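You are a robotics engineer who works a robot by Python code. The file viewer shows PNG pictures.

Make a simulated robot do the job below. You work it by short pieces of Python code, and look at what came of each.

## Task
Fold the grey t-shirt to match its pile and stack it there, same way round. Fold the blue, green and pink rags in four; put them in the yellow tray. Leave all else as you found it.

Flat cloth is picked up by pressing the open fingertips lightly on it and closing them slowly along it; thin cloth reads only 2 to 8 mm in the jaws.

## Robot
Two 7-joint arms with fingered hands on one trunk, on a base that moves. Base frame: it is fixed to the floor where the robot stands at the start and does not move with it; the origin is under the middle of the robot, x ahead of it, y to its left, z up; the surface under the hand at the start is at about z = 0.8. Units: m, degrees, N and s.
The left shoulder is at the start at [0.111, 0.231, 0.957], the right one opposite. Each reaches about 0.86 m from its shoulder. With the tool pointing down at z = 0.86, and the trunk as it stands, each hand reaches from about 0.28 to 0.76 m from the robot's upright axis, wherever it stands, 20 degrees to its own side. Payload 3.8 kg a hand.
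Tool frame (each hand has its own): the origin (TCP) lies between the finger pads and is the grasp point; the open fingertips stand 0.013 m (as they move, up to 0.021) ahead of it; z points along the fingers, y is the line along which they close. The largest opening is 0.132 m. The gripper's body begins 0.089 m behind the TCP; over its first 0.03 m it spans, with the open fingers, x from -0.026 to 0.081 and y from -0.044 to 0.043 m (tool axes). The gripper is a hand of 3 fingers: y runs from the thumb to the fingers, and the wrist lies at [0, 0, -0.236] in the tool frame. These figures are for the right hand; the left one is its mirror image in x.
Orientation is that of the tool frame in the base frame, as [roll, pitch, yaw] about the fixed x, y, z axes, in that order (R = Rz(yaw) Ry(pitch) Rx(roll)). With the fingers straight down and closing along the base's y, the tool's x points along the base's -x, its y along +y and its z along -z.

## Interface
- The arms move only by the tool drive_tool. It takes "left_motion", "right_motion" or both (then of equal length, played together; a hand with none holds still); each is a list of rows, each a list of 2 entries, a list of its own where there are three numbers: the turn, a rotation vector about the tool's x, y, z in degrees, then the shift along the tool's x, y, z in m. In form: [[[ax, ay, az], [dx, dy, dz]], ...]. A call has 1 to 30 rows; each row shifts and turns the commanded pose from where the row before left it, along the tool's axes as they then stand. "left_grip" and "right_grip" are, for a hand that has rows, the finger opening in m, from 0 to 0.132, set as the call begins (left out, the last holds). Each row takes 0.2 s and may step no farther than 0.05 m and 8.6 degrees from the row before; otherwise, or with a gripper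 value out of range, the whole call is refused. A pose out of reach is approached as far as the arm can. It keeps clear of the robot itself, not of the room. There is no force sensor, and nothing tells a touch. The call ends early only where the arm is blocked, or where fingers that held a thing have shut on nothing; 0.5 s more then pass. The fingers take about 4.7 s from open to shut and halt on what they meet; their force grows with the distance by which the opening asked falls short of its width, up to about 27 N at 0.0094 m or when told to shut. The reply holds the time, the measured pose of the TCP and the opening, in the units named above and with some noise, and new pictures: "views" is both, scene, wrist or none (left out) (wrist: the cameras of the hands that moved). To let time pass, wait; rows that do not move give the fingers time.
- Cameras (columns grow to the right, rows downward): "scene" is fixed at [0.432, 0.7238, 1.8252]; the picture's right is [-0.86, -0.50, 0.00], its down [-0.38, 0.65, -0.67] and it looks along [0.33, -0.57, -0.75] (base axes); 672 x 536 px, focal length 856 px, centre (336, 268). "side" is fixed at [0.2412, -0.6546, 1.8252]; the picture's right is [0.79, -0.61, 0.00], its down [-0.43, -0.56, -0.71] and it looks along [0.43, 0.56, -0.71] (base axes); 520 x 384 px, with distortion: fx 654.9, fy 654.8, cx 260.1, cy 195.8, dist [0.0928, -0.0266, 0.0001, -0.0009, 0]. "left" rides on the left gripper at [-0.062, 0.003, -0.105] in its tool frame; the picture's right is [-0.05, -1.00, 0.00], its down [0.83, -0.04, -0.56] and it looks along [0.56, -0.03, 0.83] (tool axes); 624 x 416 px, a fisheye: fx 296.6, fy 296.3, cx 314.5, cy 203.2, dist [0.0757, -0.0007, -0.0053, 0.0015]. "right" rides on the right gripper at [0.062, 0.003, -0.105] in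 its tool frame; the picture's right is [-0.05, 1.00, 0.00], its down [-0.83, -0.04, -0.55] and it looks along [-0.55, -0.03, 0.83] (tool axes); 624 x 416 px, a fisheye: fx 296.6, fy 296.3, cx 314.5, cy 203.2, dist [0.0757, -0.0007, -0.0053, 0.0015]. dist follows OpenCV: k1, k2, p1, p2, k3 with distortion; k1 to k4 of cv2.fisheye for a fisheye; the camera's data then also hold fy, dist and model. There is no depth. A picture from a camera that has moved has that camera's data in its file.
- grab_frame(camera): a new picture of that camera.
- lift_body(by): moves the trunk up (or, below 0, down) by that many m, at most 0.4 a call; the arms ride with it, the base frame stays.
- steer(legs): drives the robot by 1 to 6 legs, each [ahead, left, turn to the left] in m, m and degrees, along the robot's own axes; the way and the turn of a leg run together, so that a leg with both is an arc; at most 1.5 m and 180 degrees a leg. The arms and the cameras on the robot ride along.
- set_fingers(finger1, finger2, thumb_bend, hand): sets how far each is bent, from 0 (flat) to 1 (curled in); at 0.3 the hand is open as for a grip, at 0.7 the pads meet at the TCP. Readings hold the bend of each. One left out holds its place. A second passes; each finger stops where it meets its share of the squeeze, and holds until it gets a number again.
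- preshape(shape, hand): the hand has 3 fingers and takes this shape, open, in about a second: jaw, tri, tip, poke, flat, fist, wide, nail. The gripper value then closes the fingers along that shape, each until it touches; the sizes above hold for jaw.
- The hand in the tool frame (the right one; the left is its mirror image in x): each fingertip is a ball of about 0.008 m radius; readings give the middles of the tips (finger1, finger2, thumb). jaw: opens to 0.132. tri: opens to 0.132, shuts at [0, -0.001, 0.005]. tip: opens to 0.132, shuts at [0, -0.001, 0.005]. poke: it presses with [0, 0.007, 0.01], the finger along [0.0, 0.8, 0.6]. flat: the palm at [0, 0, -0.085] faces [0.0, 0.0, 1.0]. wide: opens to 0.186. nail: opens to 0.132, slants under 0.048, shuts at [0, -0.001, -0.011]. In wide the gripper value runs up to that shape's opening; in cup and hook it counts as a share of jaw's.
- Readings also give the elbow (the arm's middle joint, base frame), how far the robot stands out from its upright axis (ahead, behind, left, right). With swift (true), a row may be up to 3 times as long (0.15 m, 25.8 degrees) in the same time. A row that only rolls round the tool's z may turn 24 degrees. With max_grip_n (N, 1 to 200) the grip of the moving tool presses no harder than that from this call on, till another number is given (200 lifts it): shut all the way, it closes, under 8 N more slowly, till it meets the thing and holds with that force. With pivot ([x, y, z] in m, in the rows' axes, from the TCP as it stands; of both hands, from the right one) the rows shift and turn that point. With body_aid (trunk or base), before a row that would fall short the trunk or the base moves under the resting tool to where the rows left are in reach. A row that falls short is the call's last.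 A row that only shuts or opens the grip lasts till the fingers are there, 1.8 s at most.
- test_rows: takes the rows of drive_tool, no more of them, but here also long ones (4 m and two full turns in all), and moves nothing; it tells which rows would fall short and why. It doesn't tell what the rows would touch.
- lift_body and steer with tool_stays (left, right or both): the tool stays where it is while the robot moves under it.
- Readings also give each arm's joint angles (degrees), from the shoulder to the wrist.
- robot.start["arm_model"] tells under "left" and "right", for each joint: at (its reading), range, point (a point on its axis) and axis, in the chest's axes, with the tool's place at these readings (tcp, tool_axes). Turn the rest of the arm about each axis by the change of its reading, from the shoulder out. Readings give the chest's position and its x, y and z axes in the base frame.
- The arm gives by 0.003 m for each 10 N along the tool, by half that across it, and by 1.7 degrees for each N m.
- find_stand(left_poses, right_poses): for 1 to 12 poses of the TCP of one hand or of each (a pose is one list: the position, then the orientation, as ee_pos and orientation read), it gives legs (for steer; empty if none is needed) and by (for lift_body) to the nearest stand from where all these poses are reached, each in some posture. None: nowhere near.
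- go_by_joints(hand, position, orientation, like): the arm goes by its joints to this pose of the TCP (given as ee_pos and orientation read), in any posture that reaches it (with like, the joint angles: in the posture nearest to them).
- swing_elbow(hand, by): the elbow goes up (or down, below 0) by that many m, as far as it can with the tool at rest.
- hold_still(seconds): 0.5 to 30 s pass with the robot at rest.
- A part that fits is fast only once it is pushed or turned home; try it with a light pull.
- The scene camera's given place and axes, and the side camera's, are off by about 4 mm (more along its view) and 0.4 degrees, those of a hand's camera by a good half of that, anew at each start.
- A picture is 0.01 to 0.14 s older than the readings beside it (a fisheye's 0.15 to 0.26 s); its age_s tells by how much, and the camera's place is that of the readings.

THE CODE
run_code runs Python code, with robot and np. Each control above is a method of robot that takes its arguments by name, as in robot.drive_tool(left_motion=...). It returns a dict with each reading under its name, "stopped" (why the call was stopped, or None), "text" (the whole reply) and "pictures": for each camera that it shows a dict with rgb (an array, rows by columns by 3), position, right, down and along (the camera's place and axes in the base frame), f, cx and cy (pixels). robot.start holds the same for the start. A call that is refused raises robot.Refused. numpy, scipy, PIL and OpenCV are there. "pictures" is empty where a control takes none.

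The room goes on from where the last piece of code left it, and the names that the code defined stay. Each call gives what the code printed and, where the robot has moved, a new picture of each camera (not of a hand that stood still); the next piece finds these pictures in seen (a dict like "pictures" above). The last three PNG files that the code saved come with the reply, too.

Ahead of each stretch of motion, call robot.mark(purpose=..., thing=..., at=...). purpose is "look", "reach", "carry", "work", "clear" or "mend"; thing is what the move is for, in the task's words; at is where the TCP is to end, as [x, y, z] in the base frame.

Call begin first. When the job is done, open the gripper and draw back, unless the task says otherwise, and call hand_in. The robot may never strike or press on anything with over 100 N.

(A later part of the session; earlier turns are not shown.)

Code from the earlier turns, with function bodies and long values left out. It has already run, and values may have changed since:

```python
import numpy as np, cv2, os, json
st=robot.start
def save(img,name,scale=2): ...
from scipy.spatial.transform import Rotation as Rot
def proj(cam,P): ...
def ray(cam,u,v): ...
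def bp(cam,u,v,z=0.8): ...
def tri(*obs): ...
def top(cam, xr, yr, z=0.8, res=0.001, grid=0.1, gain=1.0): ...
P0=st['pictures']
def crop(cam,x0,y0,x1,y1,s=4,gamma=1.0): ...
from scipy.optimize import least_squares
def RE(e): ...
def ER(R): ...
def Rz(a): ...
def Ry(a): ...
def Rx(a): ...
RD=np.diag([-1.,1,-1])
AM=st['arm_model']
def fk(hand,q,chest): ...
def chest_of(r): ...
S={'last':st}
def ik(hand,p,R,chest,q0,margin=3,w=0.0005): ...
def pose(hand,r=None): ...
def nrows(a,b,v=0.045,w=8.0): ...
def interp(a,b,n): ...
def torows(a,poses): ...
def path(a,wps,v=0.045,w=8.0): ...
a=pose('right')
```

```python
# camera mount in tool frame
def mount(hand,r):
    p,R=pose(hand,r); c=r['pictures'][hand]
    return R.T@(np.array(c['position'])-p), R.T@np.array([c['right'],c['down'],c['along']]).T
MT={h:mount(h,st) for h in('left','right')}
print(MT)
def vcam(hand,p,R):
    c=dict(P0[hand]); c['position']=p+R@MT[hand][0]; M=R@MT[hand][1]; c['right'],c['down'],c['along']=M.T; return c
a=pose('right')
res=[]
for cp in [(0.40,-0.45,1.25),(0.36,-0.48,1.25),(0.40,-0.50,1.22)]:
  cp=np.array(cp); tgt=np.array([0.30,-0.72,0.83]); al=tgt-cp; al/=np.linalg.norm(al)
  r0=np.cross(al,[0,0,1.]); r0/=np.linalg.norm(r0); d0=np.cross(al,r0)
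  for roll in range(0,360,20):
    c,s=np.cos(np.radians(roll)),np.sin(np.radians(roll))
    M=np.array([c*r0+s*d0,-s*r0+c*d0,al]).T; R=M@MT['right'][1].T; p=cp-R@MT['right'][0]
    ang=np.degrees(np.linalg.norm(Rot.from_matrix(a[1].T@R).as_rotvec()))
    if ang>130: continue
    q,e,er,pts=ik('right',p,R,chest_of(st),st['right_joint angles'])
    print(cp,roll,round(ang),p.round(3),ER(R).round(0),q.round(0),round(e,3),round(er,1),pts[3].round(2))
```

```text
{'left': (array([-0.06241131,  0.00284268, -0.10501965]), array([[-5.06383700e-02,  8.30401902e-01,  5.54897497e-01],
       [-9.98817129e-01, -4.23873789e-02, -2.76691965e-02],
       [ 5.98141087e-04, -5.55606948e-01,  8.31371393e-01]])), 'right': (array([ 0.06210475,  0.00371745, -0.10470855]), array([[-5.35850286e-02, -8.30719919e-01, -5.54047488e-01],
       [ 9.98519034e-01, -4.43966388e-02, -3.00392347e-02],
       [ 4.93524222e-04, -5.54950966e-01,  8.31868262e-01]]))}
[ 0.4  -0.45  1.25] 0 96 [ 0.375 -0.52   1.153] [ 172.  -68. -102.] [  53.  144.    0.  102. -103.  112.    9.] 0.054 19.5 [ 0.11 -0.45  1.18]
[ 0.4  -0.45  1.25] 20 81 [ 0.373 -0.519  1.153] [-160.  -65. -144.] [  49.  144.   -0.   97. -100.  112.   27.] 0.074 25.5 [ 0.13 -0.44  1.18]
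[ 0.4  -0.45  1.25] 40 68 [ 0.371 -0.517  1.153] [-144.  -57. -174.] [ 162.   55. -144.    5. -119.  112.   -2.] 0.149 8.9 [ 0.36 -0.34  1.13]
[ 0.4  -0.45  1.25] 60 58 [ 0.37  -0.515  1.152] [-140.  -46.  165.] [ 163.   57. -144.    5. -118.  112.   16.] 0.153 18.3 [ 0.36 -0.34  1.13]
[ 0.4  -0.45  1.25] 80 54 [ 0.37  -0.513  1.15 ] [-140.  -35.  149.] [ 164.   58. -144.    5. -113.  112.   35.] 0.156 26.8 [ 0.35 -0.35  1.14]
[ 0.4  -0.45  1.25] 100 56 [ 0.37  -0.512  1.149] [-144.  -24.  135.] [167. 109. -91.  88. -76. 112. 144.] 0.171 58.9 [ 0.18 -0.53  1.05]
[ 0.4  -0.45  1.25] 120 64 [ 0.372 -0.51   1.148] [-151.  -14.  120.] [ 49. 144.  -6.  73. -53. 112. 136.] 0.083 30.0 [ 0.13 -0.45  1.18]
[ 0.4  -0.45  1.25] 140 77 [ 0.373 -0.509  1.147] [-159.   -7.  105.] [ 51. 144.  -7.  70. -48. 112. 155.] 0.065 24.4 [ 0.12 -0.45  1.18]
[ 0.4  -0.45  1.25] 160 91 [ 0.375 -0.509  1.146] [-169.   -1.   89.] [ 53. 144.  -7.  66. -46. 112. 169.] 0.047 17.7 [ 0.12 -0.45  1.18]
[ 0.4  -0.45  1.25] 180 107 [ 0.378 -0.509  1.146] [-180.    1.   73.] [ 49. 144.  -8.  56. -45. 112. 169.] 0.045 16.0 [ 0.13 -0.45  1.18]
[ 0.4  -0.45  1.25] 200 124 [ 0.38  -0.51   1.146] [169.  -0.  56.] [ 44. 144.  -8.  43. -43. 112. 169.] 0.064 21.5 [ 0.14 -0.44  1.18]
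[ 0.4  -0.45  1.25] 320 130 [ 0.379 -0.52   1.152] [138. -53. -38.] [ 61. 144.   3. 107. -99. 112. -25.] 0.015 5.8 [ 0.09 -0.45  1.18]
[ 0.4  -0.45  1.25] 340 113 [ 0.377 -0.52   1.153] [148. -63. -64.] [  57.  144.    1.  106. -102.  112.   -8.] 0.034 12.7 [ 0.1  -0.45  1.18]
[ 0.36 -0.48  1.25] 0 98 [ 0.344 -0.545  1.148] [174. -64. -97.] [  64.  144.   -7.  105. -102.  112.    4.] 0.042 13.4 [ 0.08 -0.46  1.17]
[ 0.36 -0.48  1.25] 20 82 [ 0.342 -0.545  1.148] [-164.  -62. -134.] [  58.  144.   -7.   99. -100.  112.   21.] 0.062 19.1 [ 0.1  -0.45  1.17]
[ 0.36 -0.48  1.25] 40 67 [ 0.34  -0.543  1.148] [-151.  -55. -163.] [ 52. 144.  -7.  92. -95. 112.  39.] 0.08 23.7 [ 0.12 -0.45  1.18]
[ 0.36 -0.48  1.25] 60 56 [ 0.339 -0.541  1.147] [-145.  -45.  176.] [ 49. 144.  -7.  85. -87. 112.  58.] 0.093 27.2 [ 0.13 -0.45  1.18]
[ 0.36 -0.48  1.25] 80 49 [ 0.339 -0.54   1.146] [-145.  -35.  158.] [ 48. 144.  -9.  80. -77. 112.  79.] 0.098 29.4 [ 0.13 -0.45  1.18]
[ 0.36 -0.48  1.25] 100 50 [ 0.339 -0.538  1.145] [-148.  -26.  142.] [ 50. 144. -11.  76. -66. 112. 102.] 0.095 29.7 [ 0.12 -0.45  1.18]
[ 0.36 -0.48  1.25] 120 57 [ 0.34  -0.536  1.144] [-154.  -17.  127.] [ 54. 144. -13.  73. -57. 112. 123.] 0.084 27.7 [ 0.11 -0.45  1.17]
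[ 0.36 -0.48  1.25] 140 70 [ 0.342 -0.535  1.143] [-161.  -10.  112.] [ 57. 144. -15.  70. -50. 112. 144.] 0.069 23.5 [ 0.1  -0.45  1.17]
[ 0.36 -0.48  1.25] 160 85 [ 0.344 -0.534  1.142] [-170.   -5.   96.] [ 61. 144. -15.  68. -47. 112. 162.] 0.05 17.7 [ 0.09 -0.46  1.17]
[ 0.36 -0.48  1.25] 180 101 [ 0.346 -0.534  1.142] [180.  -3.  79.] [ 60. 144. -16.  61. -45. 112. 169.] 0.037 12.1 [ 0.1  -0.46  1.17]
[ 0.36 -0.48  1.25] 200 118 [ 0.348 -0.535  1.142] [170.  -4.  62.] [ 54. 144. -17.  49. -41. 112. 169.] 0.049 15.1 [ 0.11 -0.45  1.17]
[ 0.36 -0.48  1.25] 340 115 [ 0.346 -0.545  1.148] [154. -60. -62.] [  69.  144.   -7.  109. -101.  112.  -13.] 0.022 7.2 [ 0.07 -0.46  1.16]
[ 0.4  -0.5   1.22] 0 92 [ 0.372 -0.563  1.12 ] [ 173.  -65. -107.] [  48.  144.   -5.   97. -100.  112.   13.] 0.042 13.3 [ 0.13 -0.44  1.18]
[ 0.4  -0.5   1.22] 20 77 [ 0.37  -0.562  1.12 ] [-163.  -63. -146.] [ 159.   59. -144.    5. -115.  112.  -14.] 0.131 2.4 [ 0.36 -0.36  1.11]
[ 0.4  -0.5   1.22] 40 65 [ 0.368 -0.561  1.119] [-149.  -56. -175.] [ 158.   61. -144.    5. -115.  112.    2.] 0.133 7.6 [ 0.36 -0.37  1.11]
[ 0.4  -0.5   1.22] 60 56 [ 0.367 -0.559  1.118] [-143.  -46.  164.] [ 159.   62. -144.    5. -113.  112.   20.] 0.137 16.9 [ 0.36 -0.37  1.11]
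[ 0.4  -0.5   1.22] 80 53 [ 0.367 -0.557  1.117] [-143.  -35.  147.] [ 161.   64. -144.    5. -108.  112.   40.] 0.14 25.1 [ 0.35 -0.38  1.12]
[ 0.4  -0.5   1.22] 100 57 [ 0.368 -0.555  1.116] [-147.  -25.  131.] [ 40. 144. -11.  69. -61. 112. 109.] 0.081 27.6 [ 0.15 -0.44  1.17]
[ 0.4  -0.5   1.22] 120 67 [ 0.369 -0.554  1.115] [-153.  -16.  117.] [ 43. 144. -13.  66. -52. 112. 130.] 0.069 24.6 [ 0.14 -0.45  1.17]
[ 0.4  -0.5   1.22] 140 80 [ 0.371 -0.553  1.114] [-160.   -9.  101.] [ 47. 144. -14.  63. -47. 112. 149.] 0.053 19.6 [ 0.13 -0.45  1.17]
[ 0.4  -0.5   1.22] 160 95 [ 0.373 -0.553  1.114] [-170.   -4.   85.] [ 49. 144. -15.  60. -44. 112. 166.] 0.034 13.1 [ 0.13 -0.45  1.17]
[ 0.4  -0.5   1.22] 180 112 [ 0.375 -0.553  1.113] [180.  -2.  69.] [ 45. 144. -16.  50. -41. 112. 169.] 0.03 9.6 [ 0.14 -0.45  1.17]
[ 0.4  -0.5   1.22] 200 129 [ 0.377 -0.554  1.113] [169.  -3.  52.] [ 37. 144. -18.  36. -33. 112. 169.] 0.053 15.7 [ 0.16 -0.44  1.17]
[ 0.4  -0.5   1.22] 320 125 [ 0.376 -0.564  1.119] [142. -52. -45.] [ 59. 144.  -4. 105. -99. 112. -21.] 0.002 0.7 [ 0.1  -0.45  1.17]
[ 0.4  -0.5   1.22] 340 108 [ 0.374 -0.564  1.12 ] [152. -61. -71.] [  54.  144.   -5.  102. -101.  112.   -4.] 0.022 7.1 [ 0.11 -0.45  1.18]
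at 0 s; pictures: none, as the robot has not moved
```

```python
def upd(r,show=True):
    S['last']=r
    if show:
        print('stopped:',r['stopped'],'| t',r['clock'],'| base',r['robot x, y, heading'],'| chest',r['chest position'],r['chest axes'][0],'| travel',r['trunk travel left (down, up)'])
        for h in('left','right'): print(' ',h,r[h+'_ee_pos'],r[h+'_orientation'],'w',r[h+'_gripper_width'],'q',r[h+'_joint angles'])
    return r
robot.mark(purpose='look',thing='pile of t-shirts and yellow tray',at=[0.38,-0.50,1.12])
r=upd(robot.lift_body(by=0.2)); print(r['text'])
```

```text
stopped: None | t 3.0 | base [0.0023, -0.0001, -0.2] | chest [0.0174, -0.0, 1.1409] [0.9515, 0.0, -0.3078] | travel [-0.437, 0.044]
  left [0.4514, 0.2106, 1.1408] [-179.8, -0.1, 180.0] w 0.132 q [110.3, 68.4, -52.6, 98.6, -70.3, 114.7, -28.0]
  right [0.5172, -0.1997, 1.1407] [180.0, -0.1, -179.8] w 0.132 q [120.7, 62.9, -70.2, 82.1, -71.4, 108.2, 139.9]
clock: 3.0
left_ee_pos: [0.4514, 0.2106, 1.1408]
left_orientation: [-179.8, -0.1, 180.0]
left_gripper_width: 0.132
left_shape: jaw
left_bend: [0.3, 0.3, 0.3]
left_fingertips: [[-0.0115, 0.0736, 0.0051], [0.0118, 0.0742, 0.0052], [0.0001, -0.0742, 0.0045]]
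left_joint angles: [110.3, 68.4, -52.6, 98.6, -70.3, 114.7, -28.0]
left_elbow: [0.3021, 0.4332, 1.2442]
right_ee_pos: [0.5172, -0.1997, 1.1407]
right_orientation: [180.0, -0.1, -179.8]
right_gripper_width: 0.132
right_shape: jaw
right_bend: [0.3, 0.3, 0.3]
right_fingertips: [[0.0114, 0.0737, 0.0052], [-0.0117, 0.0736, 0.0056], [0.0, -0.0743, 0.0038]]
right_joint angles: [120.7, 62.9, -70.2, 82.1, -71.4, 108.2, 139.9]
right_elbow: [0.3161, -0.3961, 1.275]
trunk travel left (down, up): [-0.437, 0.044]
robot x, y, heading: [0.0023, -0.0001, -0.2]
stands out: [0.57, 0.28, 0.5, 0.46]
chest position: [0.0174, -0.0, 1.1409]
chest axes: [[0.9515, 0.0, -0.3078], [0.0, 1.0, 0.0], [0.3078, 0.0, 0.9515]]
at 3 s; pictures: scene, right, left, side
```

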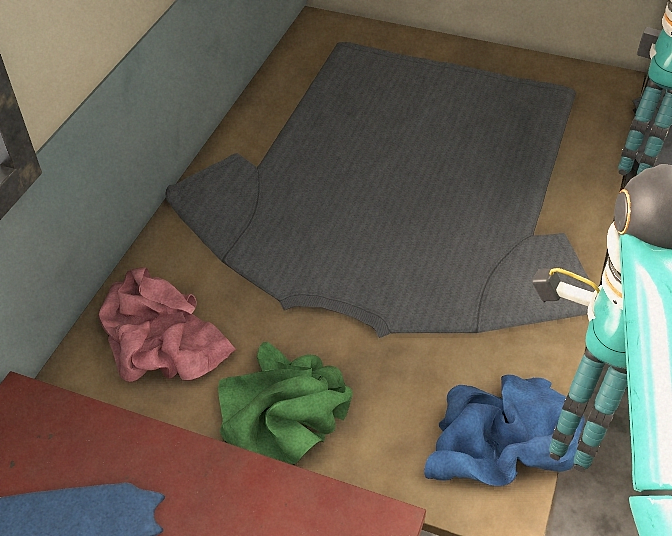

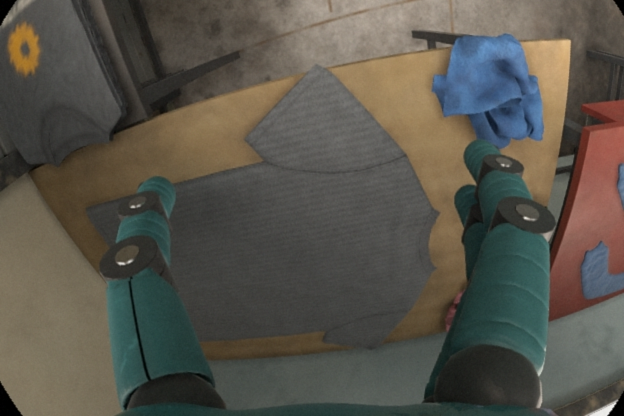

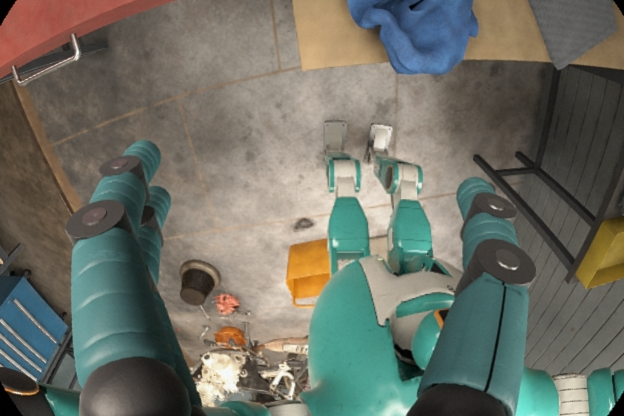

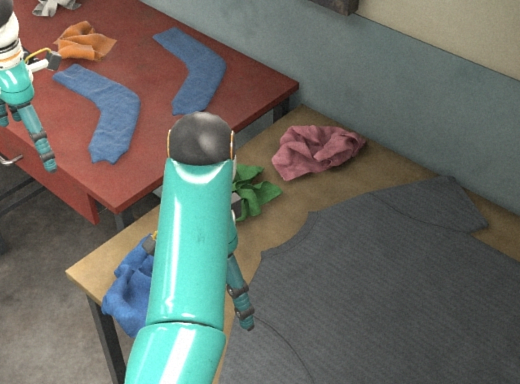

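```python
P1=dict(seen)
save(top(P1['right'],(0.0,1.4),(-1.1,0.4),z=0.8,res=0.0014,gain=1.3),'a.png',1)
save(top(P1['left'],(-0.6,0.8),(-1.1,0.4),z=0.8,res=0.0014,gain=1.3),'b.png',1)
a=pose('right'); ch=chest_of(S['last']); q0=S['last']['right_joint angles']
for cp in [(0.36,-0.50,1.22),(0.32,-0.52,1.22)]:
  cp=np.array(cp); tgt=np.array([0.32,-0.72,0.83]); al=tgt-cp; al/=np.linalg.norm(al)
  r0=np.cross(al,[0,0,1.]); r0/=np.linalg.norm(r0); d0=np.cross(al,r0)
  for roll in range(0,360,20):
    c,s=np.cos(np.radians(roll)),np.sin(np.radians(roll))
    M=np.array([c*r0+s*d0,-s*r0+c*d0,al]).T; R=M@MT['right'][1].T; p=cp-R@MT['right'][0]
    ang=np.degrees(np.linalg.norm(Rot.from_matrix(a[1].T@R).as_rotvec()))
    if ang>130: continue
    q,e,er,pts=ik('right',p,R,ch,q0)
    print(cp,roll,round(ang),p.round(3),ER(R).round(0),q.round(0),round(e,3),round(er,1),pts[3].round(2))
```

```text
[ 0.36 -0.5   1.22] 0 101 [ 0.349 -0.565  1.118] [174. -63. -93.] [ 156.   93. -144.  113. -111.  112.   38.] 0.042 5.3 [ 0.16 -0.5   1.31]
[ 0.36 -0.5   1.22] 20 84 [ 0.346 -0.564  1.118] [-165.  -61. -130.] [ 153.   88. -144.  104. -101.  112.   56.] 0.044 6.1 [ 0.19 -0.49  1.32]
[ 0.36 -0.5   1.22] 40 69 [ 0.345 -0.563  1.117] [-152.  -55. -158.] [ 150.   85. -144.   96.  -93.  112.   71.] 0.045 6.7 [ 0.2  -0.48  1.32]
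[ 0.36 -0.5   1.22] 60 56 [ 0.343 -0.562  1.116] [-146.  -45.  180.] [ 149.   84. -144.   89.  -85.  112.   86.] 0.044 7.3 [ 0.2  -0.48  1.32]
[ 0.36 -0.5   1.22] 80 48 [ 0.343 -0.56   1.115] [-146.  -35.  162.] [ 150.   86. -144.   83.  -78.  112.  100.] 0.042 7.4 [ 0.2  -0.48  1.32]
[ 0.36 -0.5   1.22] 100 47 [ 0.343 -0.558  1.114] [-149.  -26.  146.] [ 152.   88. -144.   78.  -72.  112.  116.] 0.036 6.6 [ 0.19 -0.49  1.31]
[ 0.36 -0.5   1.22] 120 54 [ 0.344 -0.556  1.113] [-154.  -17.  131.] [ 155.   92. -144.   76.  -68.  112.  132.] 0.029 4.6 [ 0.17 -0.5   1.31]
[ 0.36 -0.5   1.22] 140 66 [ 0.346 -0.555  1.112] [-162.  -10.  115.] [ 162.   98. -144.   76.  -67.  112.  150.] 0.019 1.9 [ 0.14 -0.52  1.3 ]
[ 0.36 -0.5   1.22] 160 81 [ 0.348 -0.554  1.112] [-170.   -6.   99.] [ 18. 123.  -2.  77. -55. 105. 164.] 0.0 0.0 [ 0.1  -0.51  1.3 ]
[ 0.36 -0.5   1.22] 180 97 [ 0.35  -0.554  1.111] [180.  -4.  83.] [ 27. 140. -30.  86. -35.  82. 169.] 0.0 0.0 [ 0.07 -0.46  1.37]
[ 0.36 -0.5   1.22] 200 115 [ 0.352 -0.555  1.111] [170.  -5.  66.] [ 166.  104. -144.   58.  -61.  106.  169.] 0.062 22.7 [ 0.12 -0.53  1.28]
[ 0.36 -0.5   1.22] 340 118 [ 0.351 -0.565  1.117] [155. -59. -59.] [ 161.  103. -144.  122. -123.  112.   17.] 0.039 3.8 [ 0.13 -0.53  1.28]
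[ 0.32 -0.52  1.22] 0 107 [ 0.32  -0.581  1.115] [174. -61. -84.] [ 161.  108. -144.  121. -126.  112.   25.] 0.061 3.8 [ 0.11 -0.54  1.26]
[ 0.32 -0.52  1.22] 20 89 [ 0.318 -0.581  1.115] [-168.  -59. -117.] [ 157.   98. -144.  111. -112.  112.   46.] 0.061 5.2 [ 0.15 -0.52  1.29]
[ 0.32 -0.52  1.22] 40 73 [ 0.316 -0.58   1.114] [-155.  -53. -145.] [ 154.   94. -144.  103. -102.  112.   63.] 0.059 5.2 [ 0.16 -0.51  1.3 ]
[ 0.32 -0.52  1.22] 60 58 [ 0.315 -0.579  1.113] [-150.  -45. -167.] [ 153.   92. -144.   95.  -93.  112.   78.] 0.057 5.1 [ 0.17 -0.5   1.3 ]
[ 0.32 -0.52  1.22] 80 46 [ 0.314 -0.577  1.112] [-149.  -36.  175.] [ -6. 141.   3.  88. -68. 106.  86.] 0.0 0.0 [ 0.16 -0.45  1.36]
[ 0.32 -0.52  1.22] 100 41 [ 0.314 -0.575  1.111] [-152.  -27.  158.] [ -6. 139.   3.  81. -61. 107.  98.] 0.0 0.0 [ 0.15 -0.46  1.35]
[ 0.32 -0.52  1.22] 120 45 [ 0.314 -0.573  1.11 ] [-156.  -19.  142.] [ 157.   97. -144.   79.  -74.  112.  121.] 0.046 3.7 [ 0.15 -0.51  1.29]
[ 0.32 -0.52  1.22] 140 56 [ 0.316 -0.571  1.11 ] [-163.  -13.  126.] [ 10. 126.  -1.  76. -57. 110. 133.] 0.0 0.0 [ 0.11 -0.5   1.32]
[ 0.32 -0.52  1.22] 160 71 [ 0.318 -0.57   1.109] [-171.   -8.  110.] [ 58. 117. -34.  82. -63. 112. 155.] 0.0 0.0 [ 0.08 -0.53  1.27]
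[ 0.32 -0.52  1.22] 180 87 [ 0.32  -0.57   1.109] [180.  -7.  93.] [ 72. 125. -51.  88. -57.  99. 169.] 0.0 0.0 [ 0.03 -0.53  1.29]
[ 0.32 -0.52  1.22] 200 105 [ 0.322 -0.57   1.109] [171.  -7.  76.] [ 45. 144. -50.  94. -33.  72. 169.] 0.001 0.5 [ 0.01 -0.46  1.37]
[ 0.32 -0.52  1.22] 220 123 [ 0.324 -0.571  1.109] [162. -11.  60.] [ 47. 144. -58.  92. -22.  65. 169.] 0.023 10.3 [ 0.01 -0.46  1.37]
[ 0.32 -0.52  1.22] 340 125 [ 0.322 -0.581  1.114] [158. -57. -52.] [  94.  125.  -70.  139. -124.  106.    6.] 0.0 0.0 [ 0.02 -0.54  1.26]
at 3 s; pictures: a.png, b.png
```

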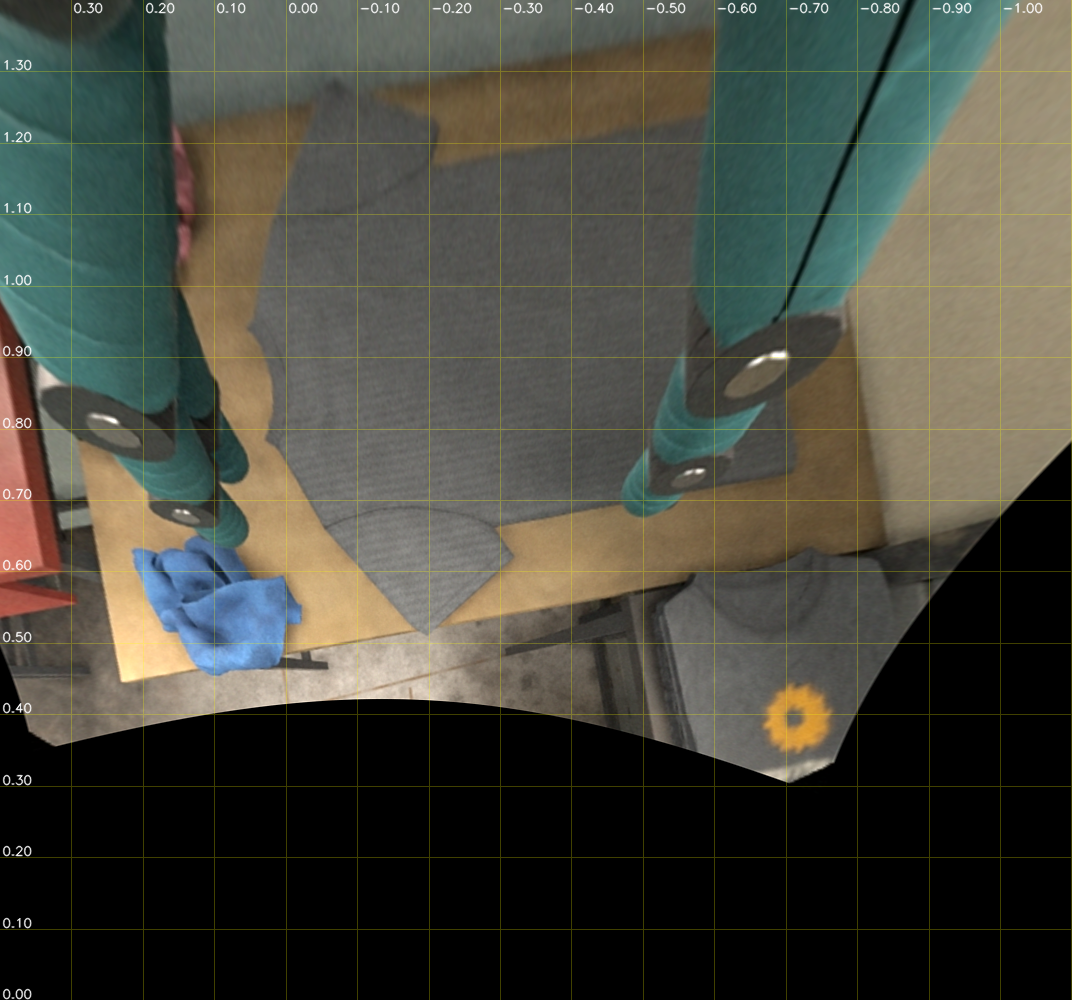

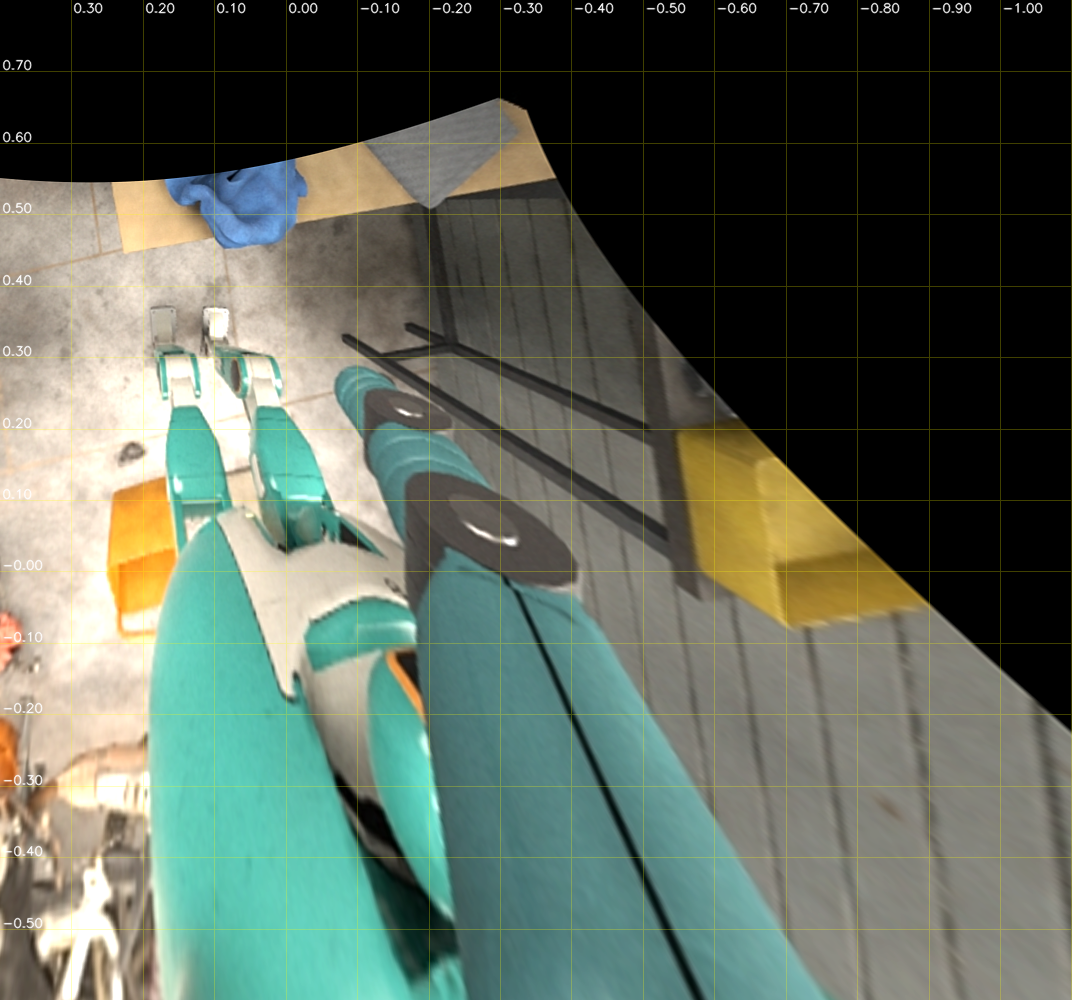

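```python
a=pose('right')
for p,e in [([0.38,-0.55,1.08],[-162,-10,115]),([0.36,-0.55,1.08],[-165,-10,120]),([0.40,-0.55,1.09],[-165,-10,120])]:
    b=(np.array(p),RE(e)); print(p,e,robot.test_rows(right_motion=torows(a,path(a,[b])))['text'])
    c=vcam('right',*b); print(proj(c,[[0.58,-0.52,.85],[0.6,-0.8,.85],[0.32,-0.56,.85],[0.35,-0.82,.85],[0.0,-0.6,.9],[0.0,-0.85,.9]]).round(0).tolist())
```

```text
[0.38, -0.55, 1.08] [-162, -10, 115] every row is in reach
right fingertips at the last pose, as now bent (base frame): [[0.434, -0.506, 1.056], [0.444, -0.528, 1.052], [0.314, -0.584, 1.1]]
[[538.0, 187.0], [417.0, 336.0], [329.0, 101.0], [274.0, 266.0], [110.0, 42.0], [97.0, 183.0]]
[0.36, -0.55, 1.08] [-165, -10, 120] every row is in reach
right fingertips at the last pose, as now bent (base frame): [[0.412, -0.502, 1.06], [0.423, -0.522, 1.056], [0.296, -0.589, 1.097]]
[[530.0, 203.0], [403.0, 339.0], [334.0, 106.0], [265.0, 266.0], [106.0, 27.0], [83.0, 173.0]]
[0.4, -0.55, 1.09] [-165, -10, 120] every row is in reach
right fingertips at the last pose, as now bent (base frame): [[0.452, -0.502, 1.07], [0.463, -0.522, 1.066], [0.336, -0.589, 1.106]]
[[505.0, 182.0], [384.0, 323.0], [307.0, 88.0], [247.0, 248.0], [96.0, 19.0], [75.0, 160.0]]
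at 3 s; pictures: scene, side
```

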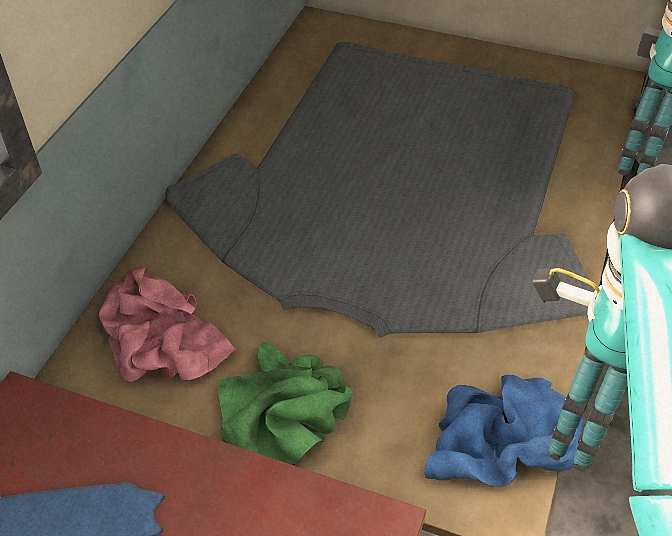

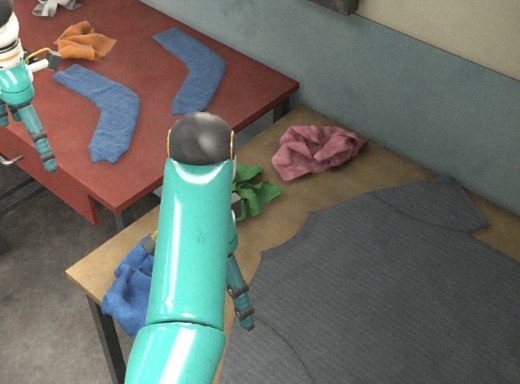

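```python
CMD={h:pose(h) for h in('left','right')}
def drive(L=None,R=None,lg=None,rg=None,views='none',show=True,**kw):
    """L,R lists of absolute poses (equal length or padded)"""
    n=max(len(L or []),len(R or [])); r=None
    seq={}
    for h,ps in(('left',L),('right',R)):
        if ps: seq[h]=list(ps)+[ps[-1]]*(n-len(ps))
    i=0
    while i<n:
        j=min(n,i+30); args=dict(kw)
        for h,ps in seq.items():
            args[h+'_motion']=torows(CMD[h],ps[i:j])
            g=lg if h=='left' else rg
            if g is not None and i==0: args[h+'_grip']=g
        if views!='none' and j==n: args['views']=views
        r=robot.drive_tool(**args); S['last']=r
        for h,ps in seq.items(): CMD[h]=ps[j-1]
        if r['stopped']:
            print('STOPPED',r['stopped'])
            for h in seq: CMD[h]=pose(h)
            break
        i=j
    upd(r,show)
    if show:
        for h in seq:
            p,Rm=pose(h); print('  err',h,((p-seq[h][-1][0])*1000).round(1),round(np.degrees(np.linalg.norm(Rot.from_matrix(Rm.T@seq[h][-1][1]).as_rotvec())),1))
    return r
robot.mark(purpose='look',thing='pile of t-shirts and yellow tray',at=[0.38,-0.55,1.09])
r=drive(R=path(CMD['right'],[([0.38,-0.55,1.09],RE([-163,-10,117]))]),views='wrist')
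P2=r['pictures']['right']; print(r['text'][-600:])
save(crop(P2,0,0,624,416,2.2,0.8),'a.png',1)
```

```text
stopped: None | t 5.5 | base [0.0021, -0.0001, -0.2] | chest [0.0166, 0.0003, 1.1415] [0.9521, 0.0, -0.3057] | travel [-0.437, 0.044]
  left [0.4506, 0.2107, 1.1424] [-179.8, 0.0, 180.0] w 0.132 q [110.3, 68.4, -52.6, 98.7, -70.3, 114.6, -27.9]
  right [0.3783, -0.5502, 1.0911] [-163.0, -10.0, 116.9] w 0.132 q [135.4, 97.7, -114.2, 73.1, -69.9, 115.2, 150.1]
  err right [-1.7 -0.2  1.1] 0.1
0, 116.9]
right_gripper_width: 0.132
right_shape: jaw
right_bend: [0.3, 0.3, 0.3]
right_fingertips: [[0.0114, 0.0737, 0.0052], [-0.0117, 0.0736, 0.0056], [0.0, -0.0743, 0.0038]]
right_joint angles: [135.4, 97.7, -114.2, 73.1, -69.9, 115.2, 150.1]
right_elbow: [0.163, -0.518, 1.2751]
right joints allow a turn about the tool's z of: [20.0, -320.0]
trunk travel left (down, up): [-0.437, 0.044]
robot x, y, heading: [0.0021, -0.0001, -0.2]
stands out: [0.54, 0.28, 0.51, 0.61]
chest position: [0.0166, 0.0003, 1.1415]
chest axes: [[0.9521, 0.0, -0.3057], [0.0, 1.0, -0.0001], [0.3057, 0.0001, 0.9521]]
at 5 s; pictures: scene, right, side, a.png
```

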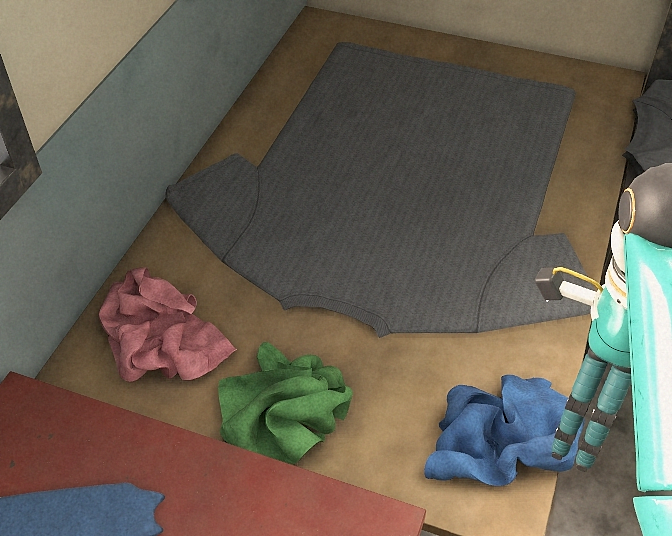

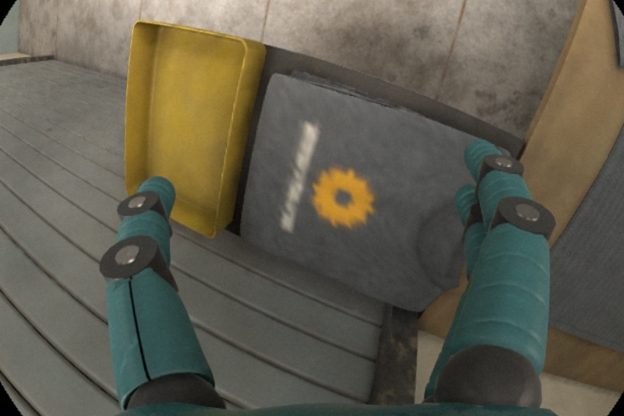

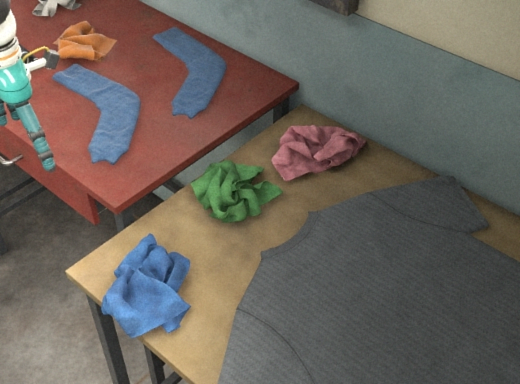

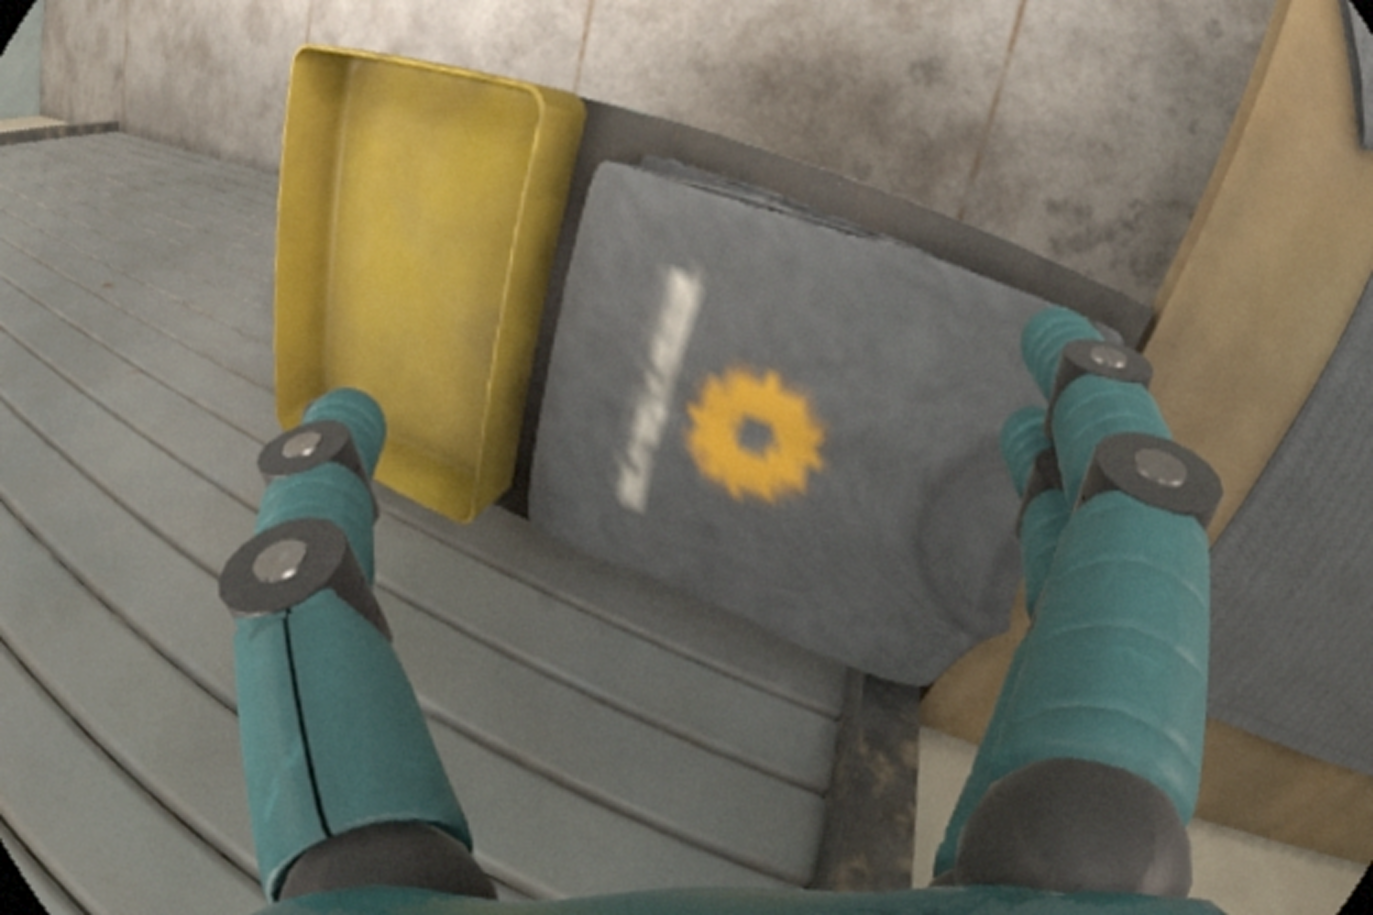

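```python
P2s=dict(seen)
print('logo',tri((P1['right'],24,48),(P2,343,197)))
print('table/side corner',tri((P1['right'],138,115),(P2,526,139)))
print('side table corner', tri((P0['right'],70,171),(P2,526,139)))
print('tray corner top near', tri((P1['left'],586,287),(P2,136,22)))
for z in(0.84,):
    save(top(P2,(-0.15,0.75),(-1.0,-0.4),z=z,res=0.0008,gain=1.4,grid=0.05),'a.png',1)
    save(top(P1['right'],(-0.15,0.75),(-1.0,-0.4),z=z,res=0.0008,gain=1.4,grid=0.05),'b.png',1)
save(crop(seen['scene'],580,20,672,220,6,0.6),'c.png',1)
```

```text
logo (array([ 0.39659553, -0.66724682,  0.83830565]), array([0.002, 0.002]))
table/side corner (array([ 0.55109245, -0.47609617,  0.82833788]), array([0.0025, 0.0025]))
side table corner (array([ 0.55980631, -0.47420073,  0.80318088]), array([0.0005, 0.0005]))
tray corner top near (array([ 0.00392157, -0.57828208,  0.86054283]), array([0.0036, 0.0036]))
at 5 s; pictures: a.png, b.png, c.png
```

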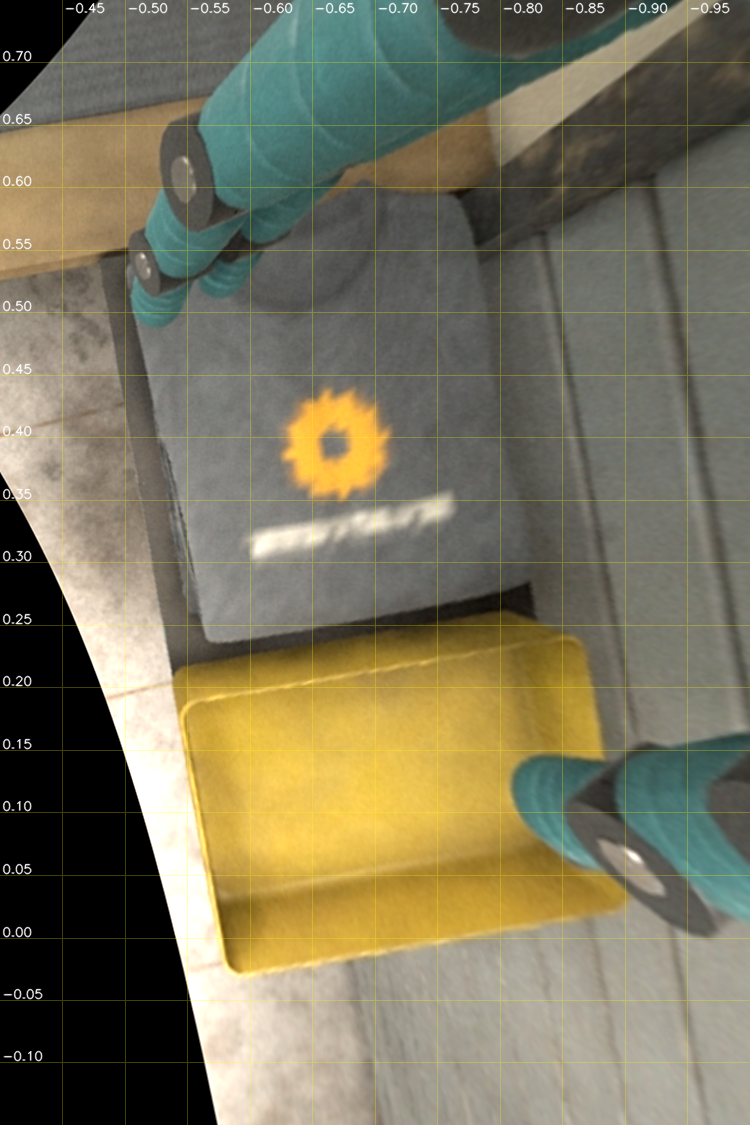

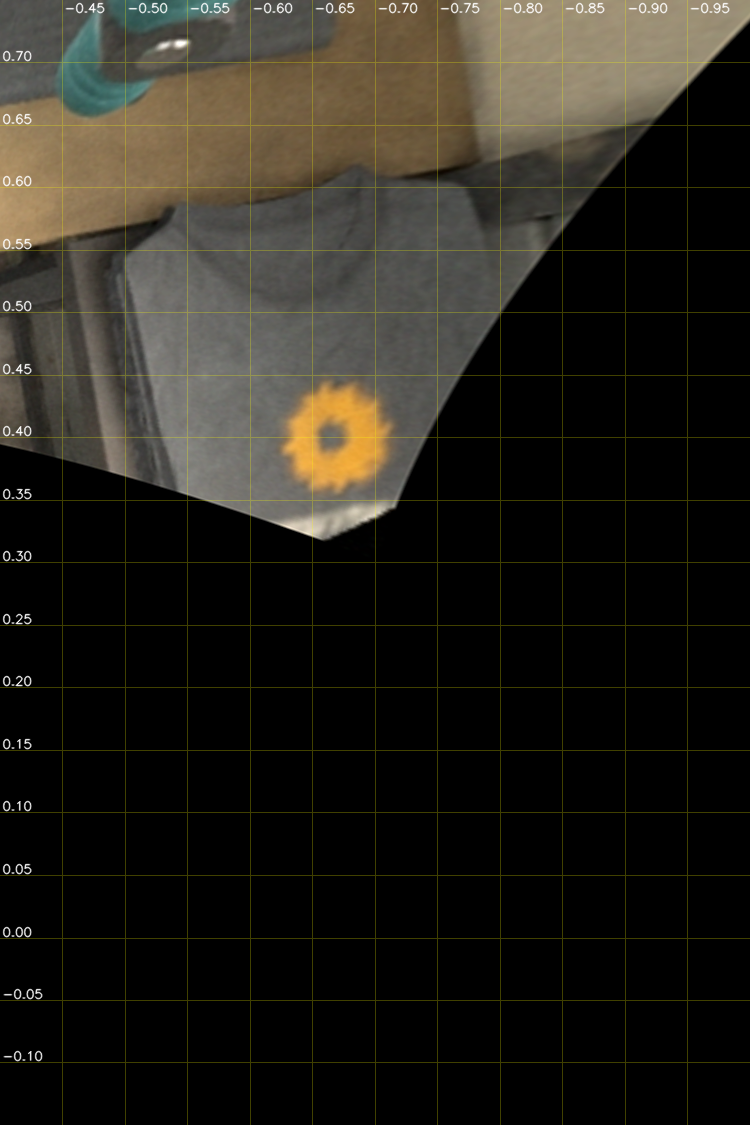

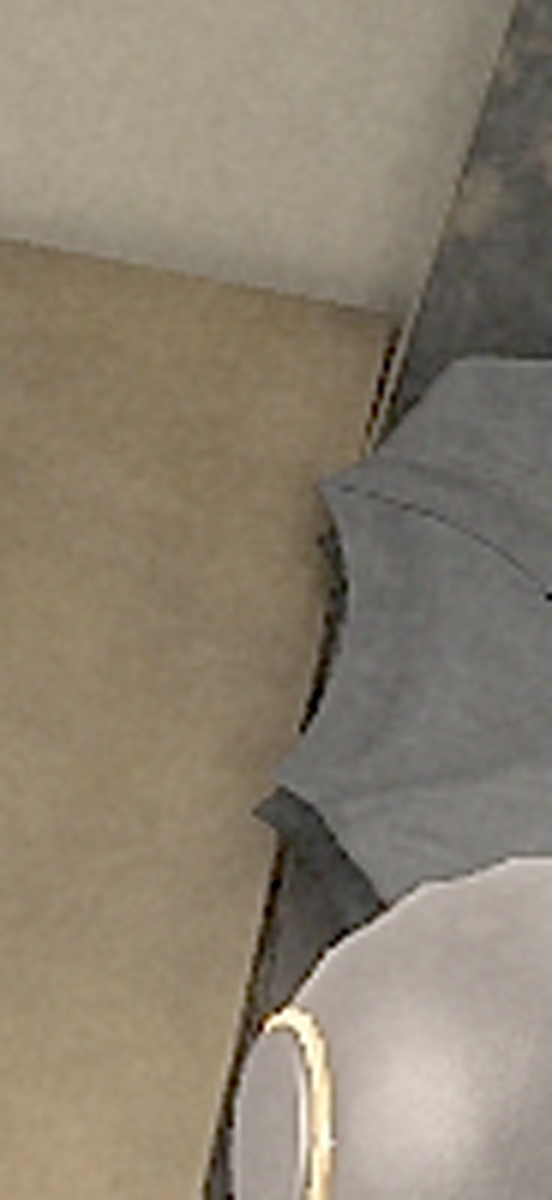

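```python
sc=P0['scene']
A=bp(sc,306,6);B=bp(sc,38,377); C=bp(sc,644,71)
print(A,B,C,np.degrees(np.arctan2(*(A-B)[[0,1]]*[1,-1])),np.degrees(np.arctan2((A-C)[1],(A-C)[0])))
TH=9.7
RT=Rz(TH)
def W(u,v,z): return RT@np.array([u,v,z],float)
def T(p): return RT.T@np.asarray(p,float)
def camT(c):
    c=dict(c)
    for k in('position','right','down','along'): c[k]=RT.T@np.asarray(c[k])
    return c
def topT(c,ur,vr,**k): return top(camT(c),ur,vr,**k)
save(topT(seen['scene'],(0.4,1.25),(-0.95,0.2),z=0.803,res=0.0009,gain=1.4,grid=0.05),'a.png',1)
def tipsW(hand,r=None):
    r=r or S['last']; p,R=pose(hand,r); return np.array(r[hand+'_fingertips'])@R.T+p
def drawtips(cam,r,hands,s=3):
    im=crop(cam,0,0,2000,2000,s,0.8)
    for h in hands:
        for t in tipsW(h,r):
            uv=proj(cam,t); d=np.linalg.norm(t-cam['position'])
            cv2.circle(im,tuple(np.round((uv+0.5)*s-0.5).astype(int).tolist()),int(round(cam['f']*0.008/d*s)),(255,0,0),1,cv2.LINE_AA)
    return im
im=np.vstack([drawtips(P0['right'],st,['right'])[350:750,300:1650],drawtips(P0['left'],st,['left'])[350:750,300:1650]])
save(im,'b.png',1)
im=np.hstack([drawtips(P0['scene'],st,['right','left'],5)[1200:1700,2750:3250],drawtips(P0['side'],st,['right','left'],5)[950:1450,150:650],drawtips(seen['scene'],S['last'],['right','left'],5)[2000:2500,2600:3100]])
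save(im,'c.png',1)
```

```text
[ 1.3366778  -0.70103576  0.8       ] [1.15620642 0.33193775 0.8       ] [ 0.62109643 -0.83786285  0.8       ] 9.910153771142427 10.824924390738145
at 5 s; pictures: a.png, b.png, c.png
```

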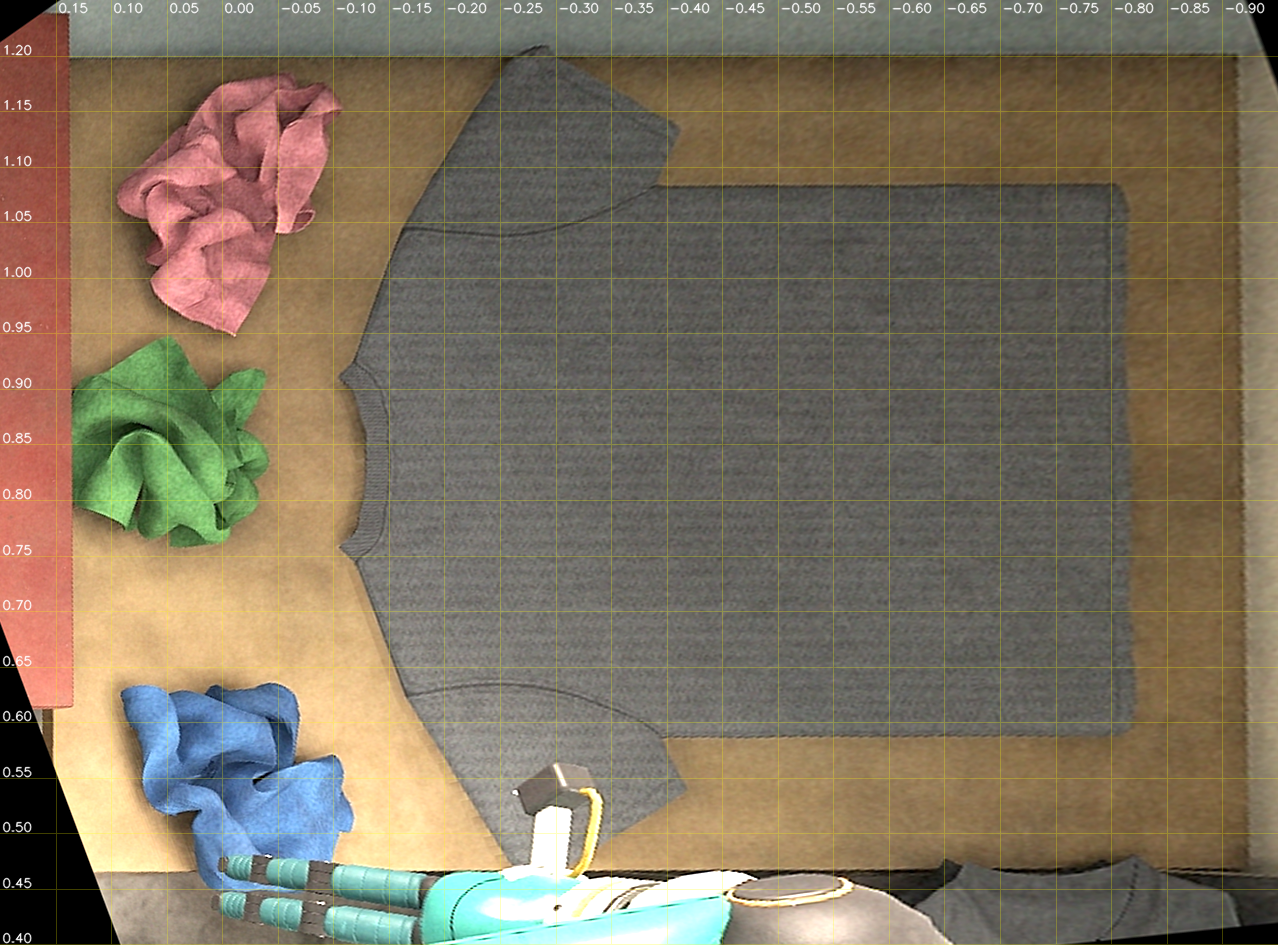

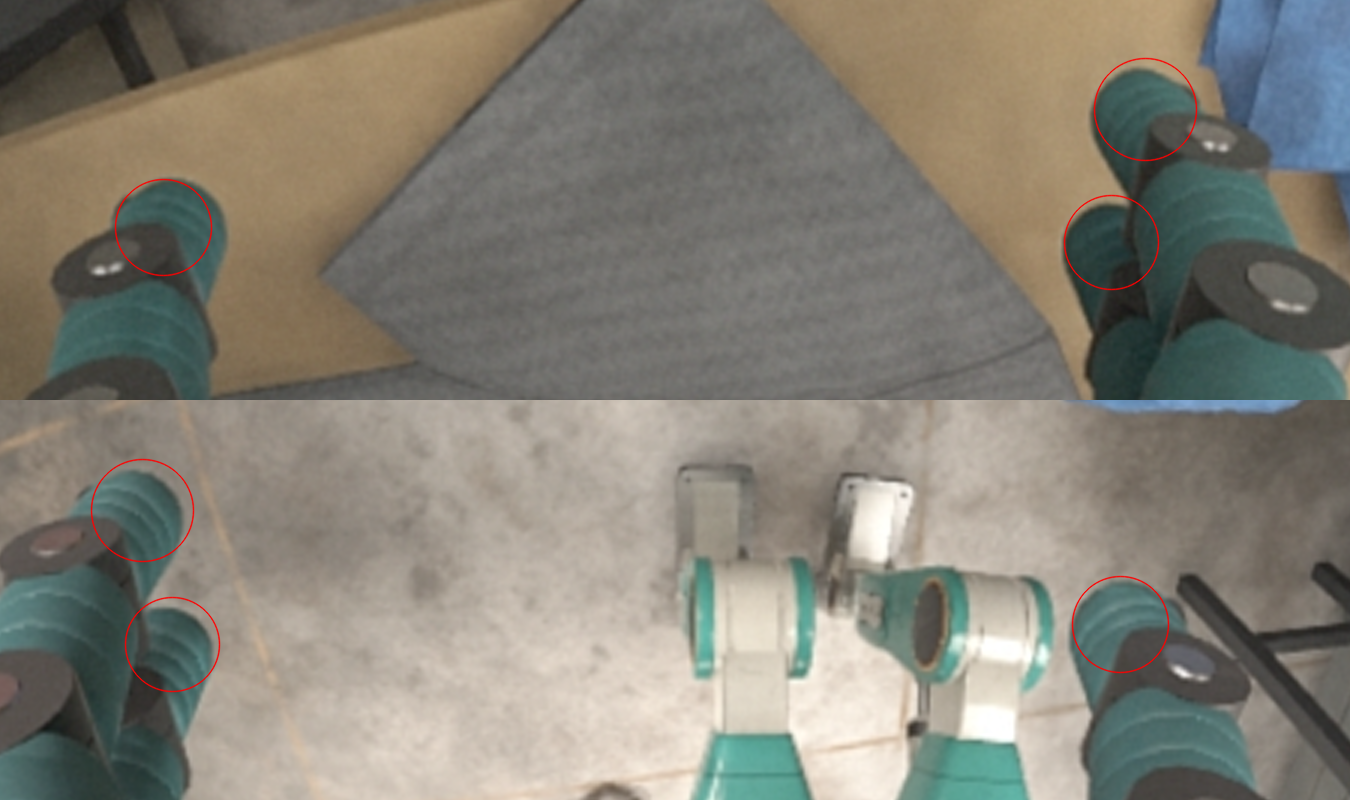

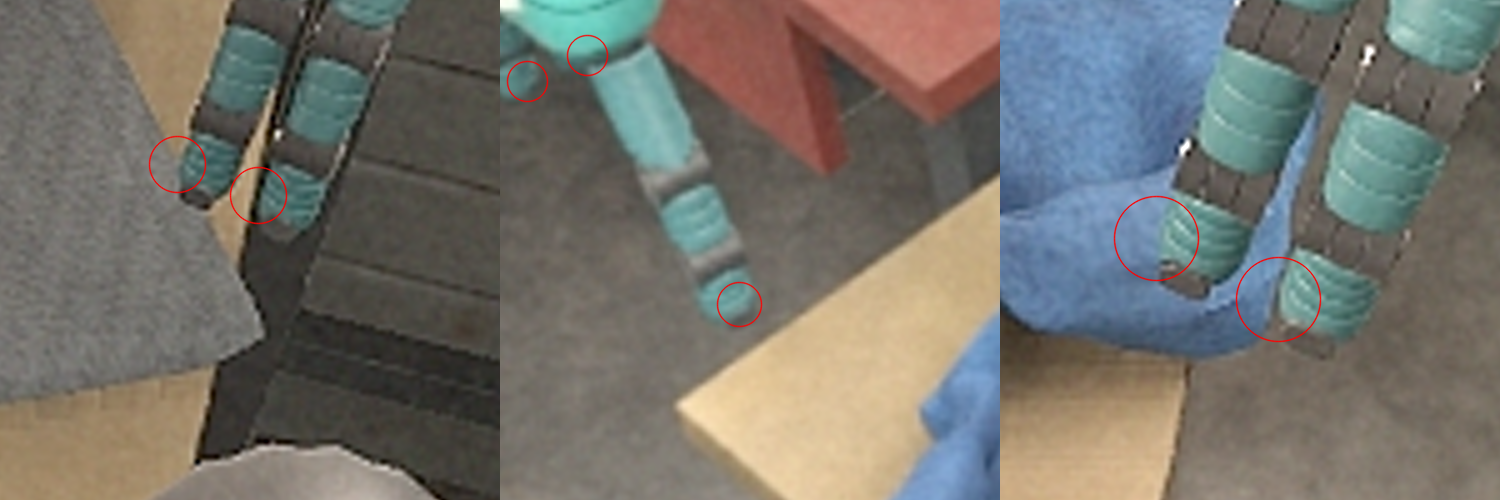

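```python
save(topT(P2s['side'],(0.4,1.25),(-0.95,0.2),z=0.803,res=0.0009,gain=1.4,grid=0.05),'a.png',1)
save(topT(P1['right'],(0.4,1.25),(-0.95,0.2),z=0.803,res=0.0009,gain=1.4,grid=0.05),'b.png',1)
im=np.vstack([topT(P0['right'],(0.4,0.75),(-0.95,0.2),z=0.803,res=0.0009,gain=1.4,grid=0.05),topT(P1['left'],(0.4,0.65),(-0.95,0.2),z=0.803,res=0.0009,gain=1.2,grid=0.05),topT(P0['scene'],(0.4,0.65),(-0.95,0.2),z=0.803,res=0.0009,gain=1.4,grid=0.05)])
save(im,'c.png',1)
```

```text
at 5 s; pictures: a.png, b.png, c.png
```

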